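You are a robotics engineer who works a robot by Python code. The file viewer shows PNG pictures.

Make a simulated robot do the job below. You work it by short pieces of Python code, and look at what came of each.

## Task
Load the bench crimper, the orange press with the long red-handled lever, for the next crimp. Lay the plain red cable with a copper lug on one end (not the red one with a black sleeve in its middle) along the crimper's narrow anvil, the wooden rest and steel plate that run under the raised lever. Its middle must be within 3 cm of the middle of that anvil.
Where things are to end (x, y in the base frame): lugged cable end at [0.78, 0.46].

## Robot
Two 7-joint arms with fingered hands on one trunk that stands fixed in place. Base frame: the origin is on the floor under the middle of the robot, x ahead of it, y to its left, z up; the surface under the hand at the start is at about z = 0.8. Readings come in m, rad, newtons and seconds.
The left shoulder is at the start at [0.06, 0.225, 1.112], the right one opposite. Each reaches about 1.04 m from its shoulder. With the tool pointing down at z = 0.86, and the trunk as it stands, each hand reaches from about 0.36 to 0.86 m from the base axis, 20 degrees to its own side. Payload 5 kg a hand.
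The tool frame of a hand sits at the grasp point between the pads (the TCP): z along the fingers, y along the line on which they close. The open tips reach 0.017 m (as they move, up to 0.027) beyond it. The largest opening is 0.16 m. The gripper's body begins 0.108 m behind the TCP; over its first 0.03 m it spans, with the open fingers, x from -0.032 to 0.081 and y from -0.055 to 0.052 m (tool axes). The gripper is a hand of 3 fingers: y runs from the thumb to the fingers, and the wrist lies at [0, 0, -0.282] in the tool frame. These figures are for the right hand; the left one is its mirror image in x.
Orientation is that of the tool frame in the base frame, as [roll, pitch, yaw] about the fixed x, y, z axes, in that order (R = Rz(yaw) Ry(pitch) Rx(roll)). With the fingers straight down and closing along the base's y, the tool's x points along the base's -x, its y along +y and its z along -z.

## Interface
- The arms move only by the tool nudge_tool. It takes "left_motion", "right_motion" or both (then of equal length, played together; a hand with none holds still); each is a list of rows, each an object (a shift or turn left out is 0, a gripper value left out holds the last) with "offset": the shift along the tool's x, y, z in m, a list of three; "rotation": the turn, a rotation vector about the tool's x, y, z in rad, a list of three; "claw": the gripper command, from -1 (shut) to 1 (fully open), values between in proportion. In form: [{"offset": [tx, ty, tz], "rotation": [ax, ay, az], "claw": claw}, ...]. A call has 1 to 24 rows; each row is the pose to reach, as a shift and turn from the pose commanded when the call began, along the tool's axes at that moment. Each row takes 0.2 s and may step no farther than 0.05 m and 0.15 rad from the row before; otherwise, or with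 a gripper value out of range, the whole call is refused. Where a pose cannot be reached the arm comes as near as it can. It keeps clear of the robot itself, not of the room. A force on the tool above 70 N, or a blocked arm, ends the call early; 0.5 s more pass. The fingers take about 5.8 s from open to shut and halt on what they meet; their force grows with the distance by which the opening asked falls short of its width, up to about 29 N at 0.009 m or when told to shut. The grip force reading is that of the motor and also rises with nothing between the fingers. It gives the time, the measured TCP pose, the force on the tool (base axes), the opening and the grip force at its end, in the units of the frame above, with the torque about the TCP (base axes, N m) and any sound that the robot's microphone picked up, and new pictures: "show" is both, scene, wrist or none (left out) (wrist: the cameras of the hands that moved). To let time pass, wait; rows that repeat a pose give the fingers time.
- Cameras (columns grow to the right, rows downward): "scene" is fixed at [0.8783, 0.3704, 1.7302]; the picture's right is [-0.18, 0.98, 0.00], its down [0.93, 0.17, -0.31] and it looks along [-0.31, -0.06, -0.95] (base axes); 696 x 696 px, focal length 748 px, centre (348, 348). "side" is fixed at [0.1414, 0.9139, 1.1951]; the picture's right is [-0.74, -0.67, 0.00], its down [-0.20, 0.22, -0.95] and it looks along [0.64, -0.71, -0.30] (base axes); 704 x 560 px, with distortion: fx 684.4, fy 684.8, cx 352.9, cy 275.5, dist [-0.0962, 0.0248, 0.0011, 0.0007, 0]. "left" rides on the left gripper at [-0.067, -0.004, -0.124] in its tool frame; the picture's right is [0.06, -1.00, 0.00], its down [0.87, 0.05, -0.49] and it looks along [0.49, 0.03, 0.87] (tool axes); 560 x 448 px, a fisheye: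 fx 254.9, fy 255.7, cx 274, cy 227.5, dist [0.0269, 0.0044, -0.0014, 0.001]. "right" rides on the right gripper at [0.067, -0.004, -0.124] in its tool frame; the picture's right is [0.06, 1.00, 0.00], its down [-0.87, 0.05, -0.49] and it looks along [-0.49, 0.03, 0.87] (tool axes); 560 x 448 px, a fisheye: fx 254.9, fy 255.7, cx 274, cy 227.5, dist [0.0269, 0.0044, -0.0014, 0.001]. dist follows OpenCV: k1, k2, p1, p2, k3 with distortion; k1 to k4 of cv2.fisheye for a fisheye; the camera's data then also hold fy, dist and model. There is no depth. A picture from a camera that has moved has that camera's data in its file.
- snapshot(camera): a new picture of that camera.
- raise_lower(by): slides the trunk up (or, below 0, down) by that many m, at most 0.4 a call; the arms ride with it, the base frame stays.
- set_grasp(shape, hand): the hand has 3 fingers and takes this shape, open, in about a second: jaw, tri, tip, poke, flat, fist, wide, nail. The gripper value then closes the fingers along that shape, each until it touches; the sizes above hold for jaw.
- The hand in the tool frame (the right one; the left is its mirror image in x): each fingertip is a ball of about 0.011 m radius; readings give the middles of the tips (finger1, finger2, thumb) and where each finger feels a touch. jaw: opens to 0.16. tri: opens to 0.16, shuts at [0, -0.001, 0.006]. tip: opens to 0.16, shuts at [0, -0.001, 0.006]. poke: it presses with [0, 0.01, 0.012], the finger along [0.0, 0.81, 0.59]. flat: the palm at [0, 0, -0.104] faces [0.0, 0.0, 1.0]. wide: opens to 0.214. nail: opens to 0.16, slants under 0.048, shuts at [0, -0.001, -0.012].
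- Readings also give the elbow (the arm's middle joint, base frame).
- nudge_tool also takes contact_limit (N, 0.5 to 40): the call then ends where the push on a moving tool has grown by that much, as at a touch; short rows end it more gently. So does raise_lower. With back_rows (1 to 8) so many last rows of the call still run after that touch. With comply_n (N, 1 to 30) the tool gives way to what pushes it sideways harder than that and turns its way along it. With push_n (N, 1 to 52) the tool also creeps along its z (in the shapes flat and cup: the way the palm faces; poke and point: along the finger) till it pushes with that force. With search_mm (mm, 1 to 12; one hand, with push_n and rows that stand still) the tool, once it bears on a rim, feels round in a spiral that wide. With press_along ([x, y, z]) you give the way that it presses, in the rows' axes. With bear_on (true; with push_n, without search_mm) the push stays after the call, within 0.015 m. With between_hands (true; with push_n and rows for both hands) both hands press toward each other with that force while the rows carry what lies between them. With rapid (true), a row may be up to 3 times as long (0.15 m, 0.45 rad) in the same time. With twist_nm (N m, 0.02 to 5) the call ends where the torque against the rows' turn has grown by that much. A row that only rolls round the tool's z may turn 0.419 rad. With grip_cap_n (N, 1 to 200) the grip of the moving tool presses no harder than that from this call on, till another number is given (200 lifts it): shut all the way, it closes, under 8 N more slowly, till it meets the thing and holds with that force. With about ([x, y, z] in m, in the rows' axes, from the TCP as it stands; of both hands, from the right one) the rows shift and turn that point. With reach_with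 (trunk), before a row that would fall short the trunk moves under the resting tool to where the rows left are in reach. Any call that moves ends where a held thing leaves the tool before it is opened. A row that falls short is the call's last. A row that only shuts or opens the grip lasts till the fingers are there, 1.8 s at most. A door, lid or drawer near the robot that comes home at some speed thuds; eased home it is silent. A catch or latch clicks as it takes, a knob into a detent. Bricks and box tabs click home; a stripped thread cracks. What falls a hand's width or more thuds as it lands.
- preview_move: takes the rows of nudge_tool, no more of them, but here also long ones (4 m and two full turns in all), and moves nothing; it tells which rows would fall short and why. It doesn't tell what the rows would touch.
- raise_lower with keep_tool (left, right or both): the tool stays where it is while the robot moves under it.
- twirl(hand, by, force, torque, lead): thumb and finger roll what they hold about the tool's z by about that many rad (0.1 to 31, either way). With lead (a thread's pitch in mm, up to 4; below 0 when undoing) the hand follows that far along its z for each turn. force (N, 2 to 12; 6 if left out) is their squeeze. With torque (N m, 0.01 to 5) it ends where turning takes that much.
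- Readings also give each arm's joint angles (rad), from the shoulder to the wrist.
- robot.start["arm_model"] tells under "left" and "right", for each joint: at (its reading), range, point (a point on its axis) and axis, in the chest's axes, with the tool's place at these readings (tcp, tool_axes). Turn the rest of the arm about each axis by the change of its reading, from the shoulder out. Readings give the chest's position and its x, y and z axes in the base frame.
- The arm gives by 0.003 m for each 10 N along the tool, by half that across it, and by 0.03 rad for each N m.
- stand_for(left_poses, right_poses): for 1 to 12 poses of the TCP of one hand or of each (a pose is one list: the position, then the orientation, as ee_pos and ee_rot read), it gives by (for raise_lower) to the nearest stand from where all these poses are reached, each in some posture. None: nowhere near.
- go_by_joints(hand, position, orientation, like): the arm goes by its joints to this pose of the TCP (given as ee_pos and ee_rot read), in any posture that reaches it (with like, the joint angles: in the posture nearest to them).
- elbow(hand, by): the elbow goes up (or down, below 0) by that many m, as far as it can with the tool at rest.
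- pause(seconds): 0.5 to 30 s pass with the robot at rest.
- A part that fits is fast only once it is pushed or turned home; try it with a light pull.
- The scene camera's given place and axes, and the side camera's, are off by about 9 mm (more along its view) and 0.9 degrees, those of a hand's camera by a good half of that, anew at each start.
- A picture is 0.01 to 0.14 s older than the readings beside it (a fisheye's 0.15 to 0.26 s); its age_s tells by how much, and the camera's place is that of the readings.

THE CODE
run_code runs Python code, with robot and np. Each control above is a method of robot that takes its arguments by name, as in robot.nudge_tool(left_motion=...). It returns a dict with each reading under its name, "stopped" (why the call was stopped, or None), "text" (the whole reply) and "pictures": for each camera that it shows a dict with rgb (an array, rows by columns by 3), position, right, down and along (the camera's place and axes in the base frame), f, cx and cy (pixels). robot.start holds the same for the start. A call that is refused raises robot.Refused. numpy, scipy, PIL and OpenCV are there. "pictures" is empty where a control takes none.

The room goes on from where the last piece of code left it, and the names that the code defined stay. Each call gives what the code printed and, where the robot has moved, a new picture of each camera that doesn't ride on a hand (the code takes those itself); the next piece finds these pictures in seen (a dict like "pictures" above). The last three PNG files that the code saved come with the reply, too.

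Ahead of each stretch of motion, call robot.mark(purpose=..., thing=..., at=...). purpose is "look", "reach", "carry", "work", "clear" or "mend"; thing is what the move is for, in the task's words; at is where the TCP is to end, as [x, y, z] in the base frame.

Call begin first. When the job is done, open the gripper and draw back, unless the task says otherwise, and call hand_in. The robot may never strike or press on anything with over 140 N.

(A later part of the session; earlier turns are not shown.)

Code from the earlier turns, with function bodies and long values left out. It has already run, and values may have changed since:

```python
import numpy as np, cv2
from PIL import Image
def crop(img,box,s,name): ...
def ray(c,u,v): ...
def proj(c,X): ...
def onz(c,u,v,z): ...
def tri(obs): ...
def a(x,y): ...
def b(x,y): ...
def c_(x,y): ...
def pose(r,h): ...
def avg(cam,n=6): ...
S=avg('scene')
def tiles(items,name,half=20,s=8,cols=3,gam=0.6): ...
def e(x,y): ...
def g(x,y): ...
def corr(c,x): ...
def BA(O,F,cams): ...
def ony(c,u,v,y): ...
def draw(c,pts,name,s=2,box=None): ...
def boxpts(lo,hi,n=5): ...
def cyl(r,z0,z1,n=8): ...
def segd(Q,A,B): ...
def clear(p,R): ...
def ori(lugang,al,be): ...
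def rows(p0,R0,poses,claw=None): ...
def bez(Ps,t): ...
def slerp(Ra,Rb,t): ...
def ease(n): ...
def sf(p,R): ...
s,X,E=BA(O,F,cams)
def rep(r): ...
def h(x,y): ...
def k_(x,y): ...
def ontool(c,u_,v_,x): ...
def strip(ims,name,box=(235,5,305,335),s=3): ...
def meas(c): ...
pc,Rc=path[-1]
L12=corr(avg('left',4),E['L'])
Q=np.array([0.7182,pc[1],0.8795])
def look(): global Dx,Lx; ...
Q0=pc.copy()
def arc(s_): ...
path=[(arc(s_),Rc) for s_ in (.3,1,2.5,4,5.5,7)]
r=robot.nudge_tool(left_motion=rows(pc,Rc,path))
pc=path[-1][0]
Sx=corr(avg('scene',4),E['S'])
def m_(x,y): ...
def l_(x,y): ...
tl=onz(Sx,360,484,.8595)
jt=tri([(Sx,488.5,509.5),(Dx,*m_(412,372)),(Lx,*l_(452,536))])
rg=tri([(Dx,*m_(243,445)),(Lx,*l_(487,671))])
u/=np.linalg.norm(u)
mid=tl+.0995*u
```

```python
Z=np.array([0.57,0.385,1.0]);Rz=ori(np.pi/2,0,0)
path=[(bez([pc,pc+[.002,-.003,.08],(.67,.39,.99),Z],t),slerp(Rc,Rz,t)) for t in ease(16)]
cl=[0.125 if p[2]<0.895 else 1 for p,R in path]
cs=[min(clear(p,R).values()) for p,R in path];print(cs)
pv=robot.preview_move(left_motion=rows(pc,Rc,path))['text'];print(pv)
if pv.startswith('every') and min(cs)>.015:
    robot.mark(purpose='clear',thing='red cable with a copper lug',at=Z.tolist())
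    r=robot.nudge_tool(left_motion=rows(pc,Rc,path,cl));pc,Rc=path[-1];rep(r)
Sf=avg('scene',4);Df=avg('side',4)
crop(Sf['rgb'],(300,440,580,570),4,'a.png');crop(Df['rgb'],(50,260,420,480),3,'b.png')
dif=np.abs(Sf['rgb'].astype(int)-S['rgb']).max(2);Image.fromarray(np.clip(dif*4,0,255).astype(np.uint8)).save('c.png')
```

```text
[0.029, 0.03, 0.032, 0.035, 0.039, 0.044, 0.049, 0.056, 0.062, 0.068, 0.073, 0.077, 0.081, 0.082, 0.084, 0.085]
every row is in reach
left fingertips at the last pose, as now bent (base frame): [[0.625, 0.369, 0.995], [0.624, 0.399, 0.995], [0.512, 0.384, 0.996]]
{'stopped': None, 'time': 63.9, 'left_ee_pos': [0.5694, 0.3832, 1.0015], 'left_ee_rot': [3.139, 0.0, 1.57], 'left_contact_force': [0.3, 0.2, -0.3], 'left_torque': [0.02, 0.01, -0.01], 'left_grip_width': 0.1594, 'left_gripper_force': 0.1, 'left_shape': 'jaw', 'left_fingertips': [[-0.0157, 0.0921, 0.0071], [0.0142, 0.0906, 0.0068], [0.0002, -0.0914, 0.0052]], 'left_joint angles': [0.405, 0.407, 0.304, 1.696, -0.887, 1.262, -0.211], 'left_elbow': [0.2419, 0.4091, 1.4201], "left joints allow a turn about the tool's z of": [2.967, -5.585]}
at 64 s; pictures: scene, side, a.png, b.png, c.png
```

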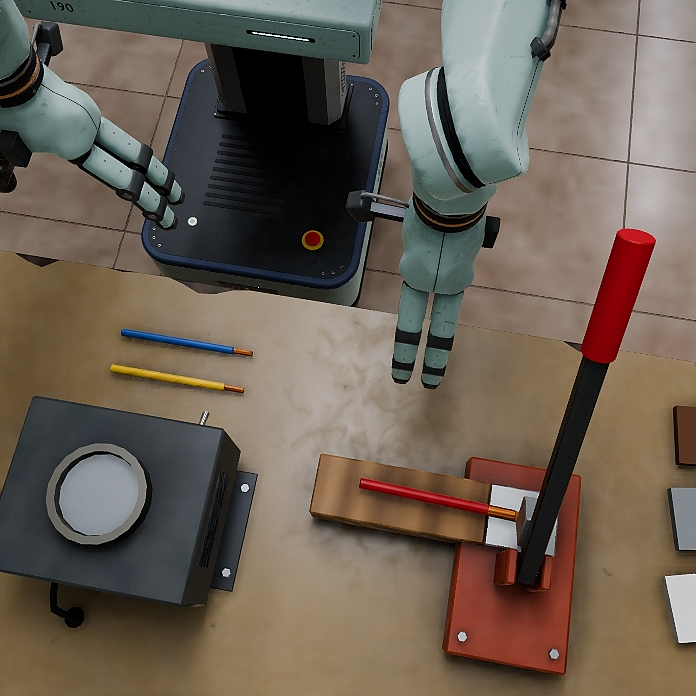

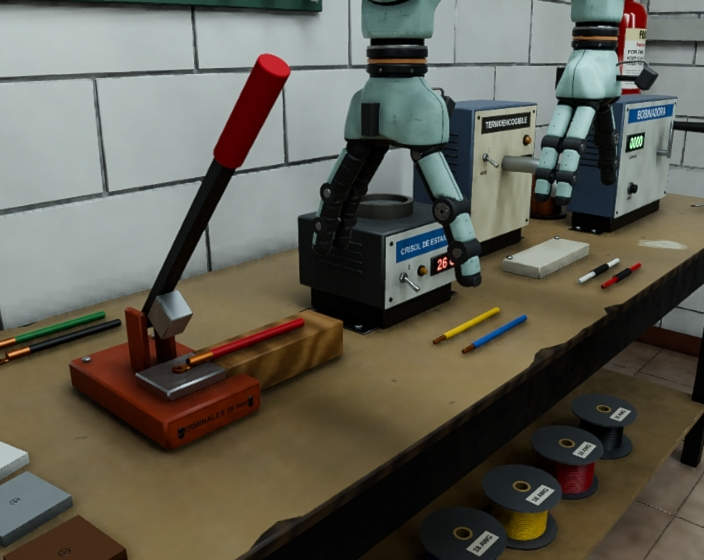

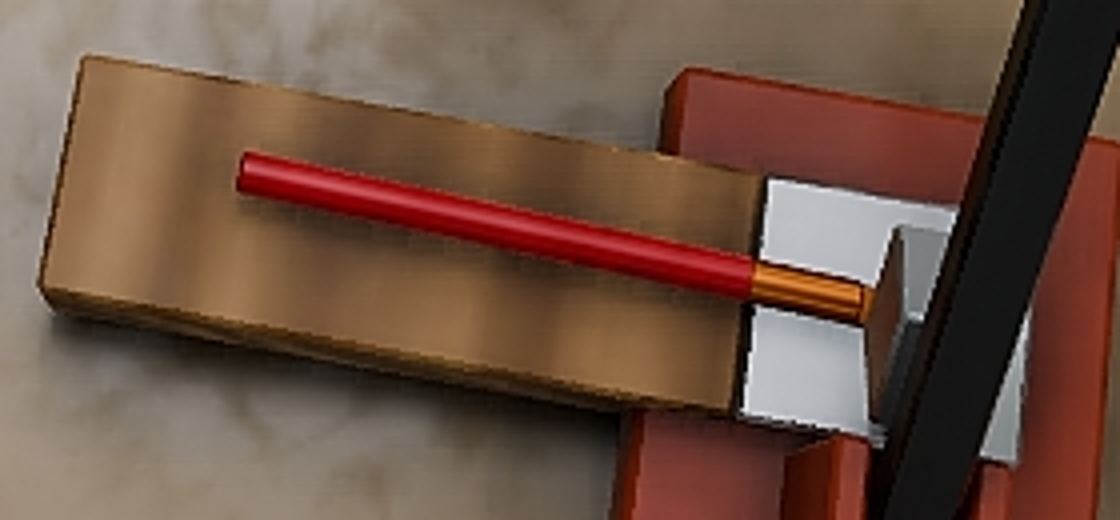

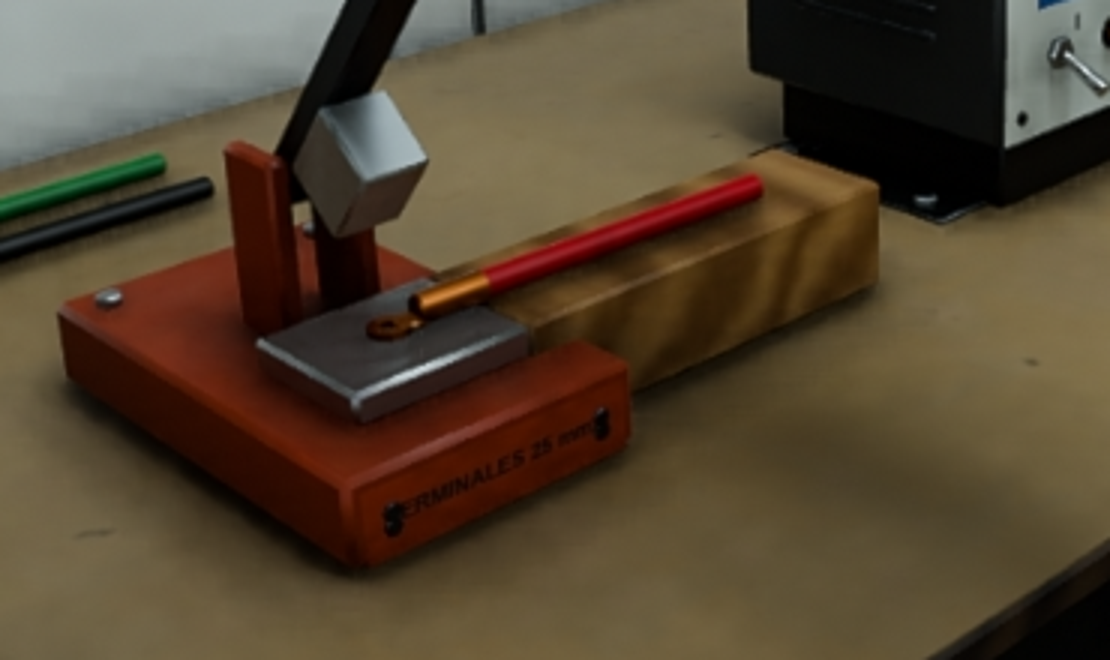

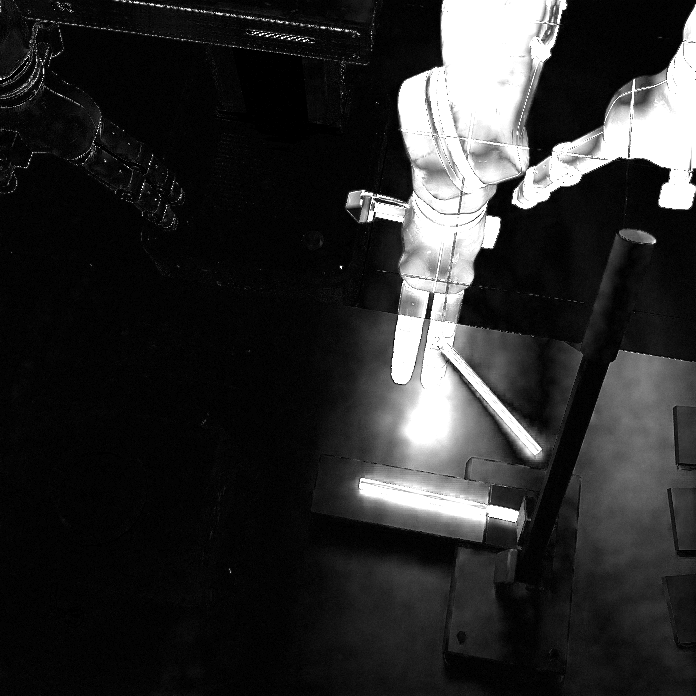

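Request:
hand_in()

```text
Handed in.
```

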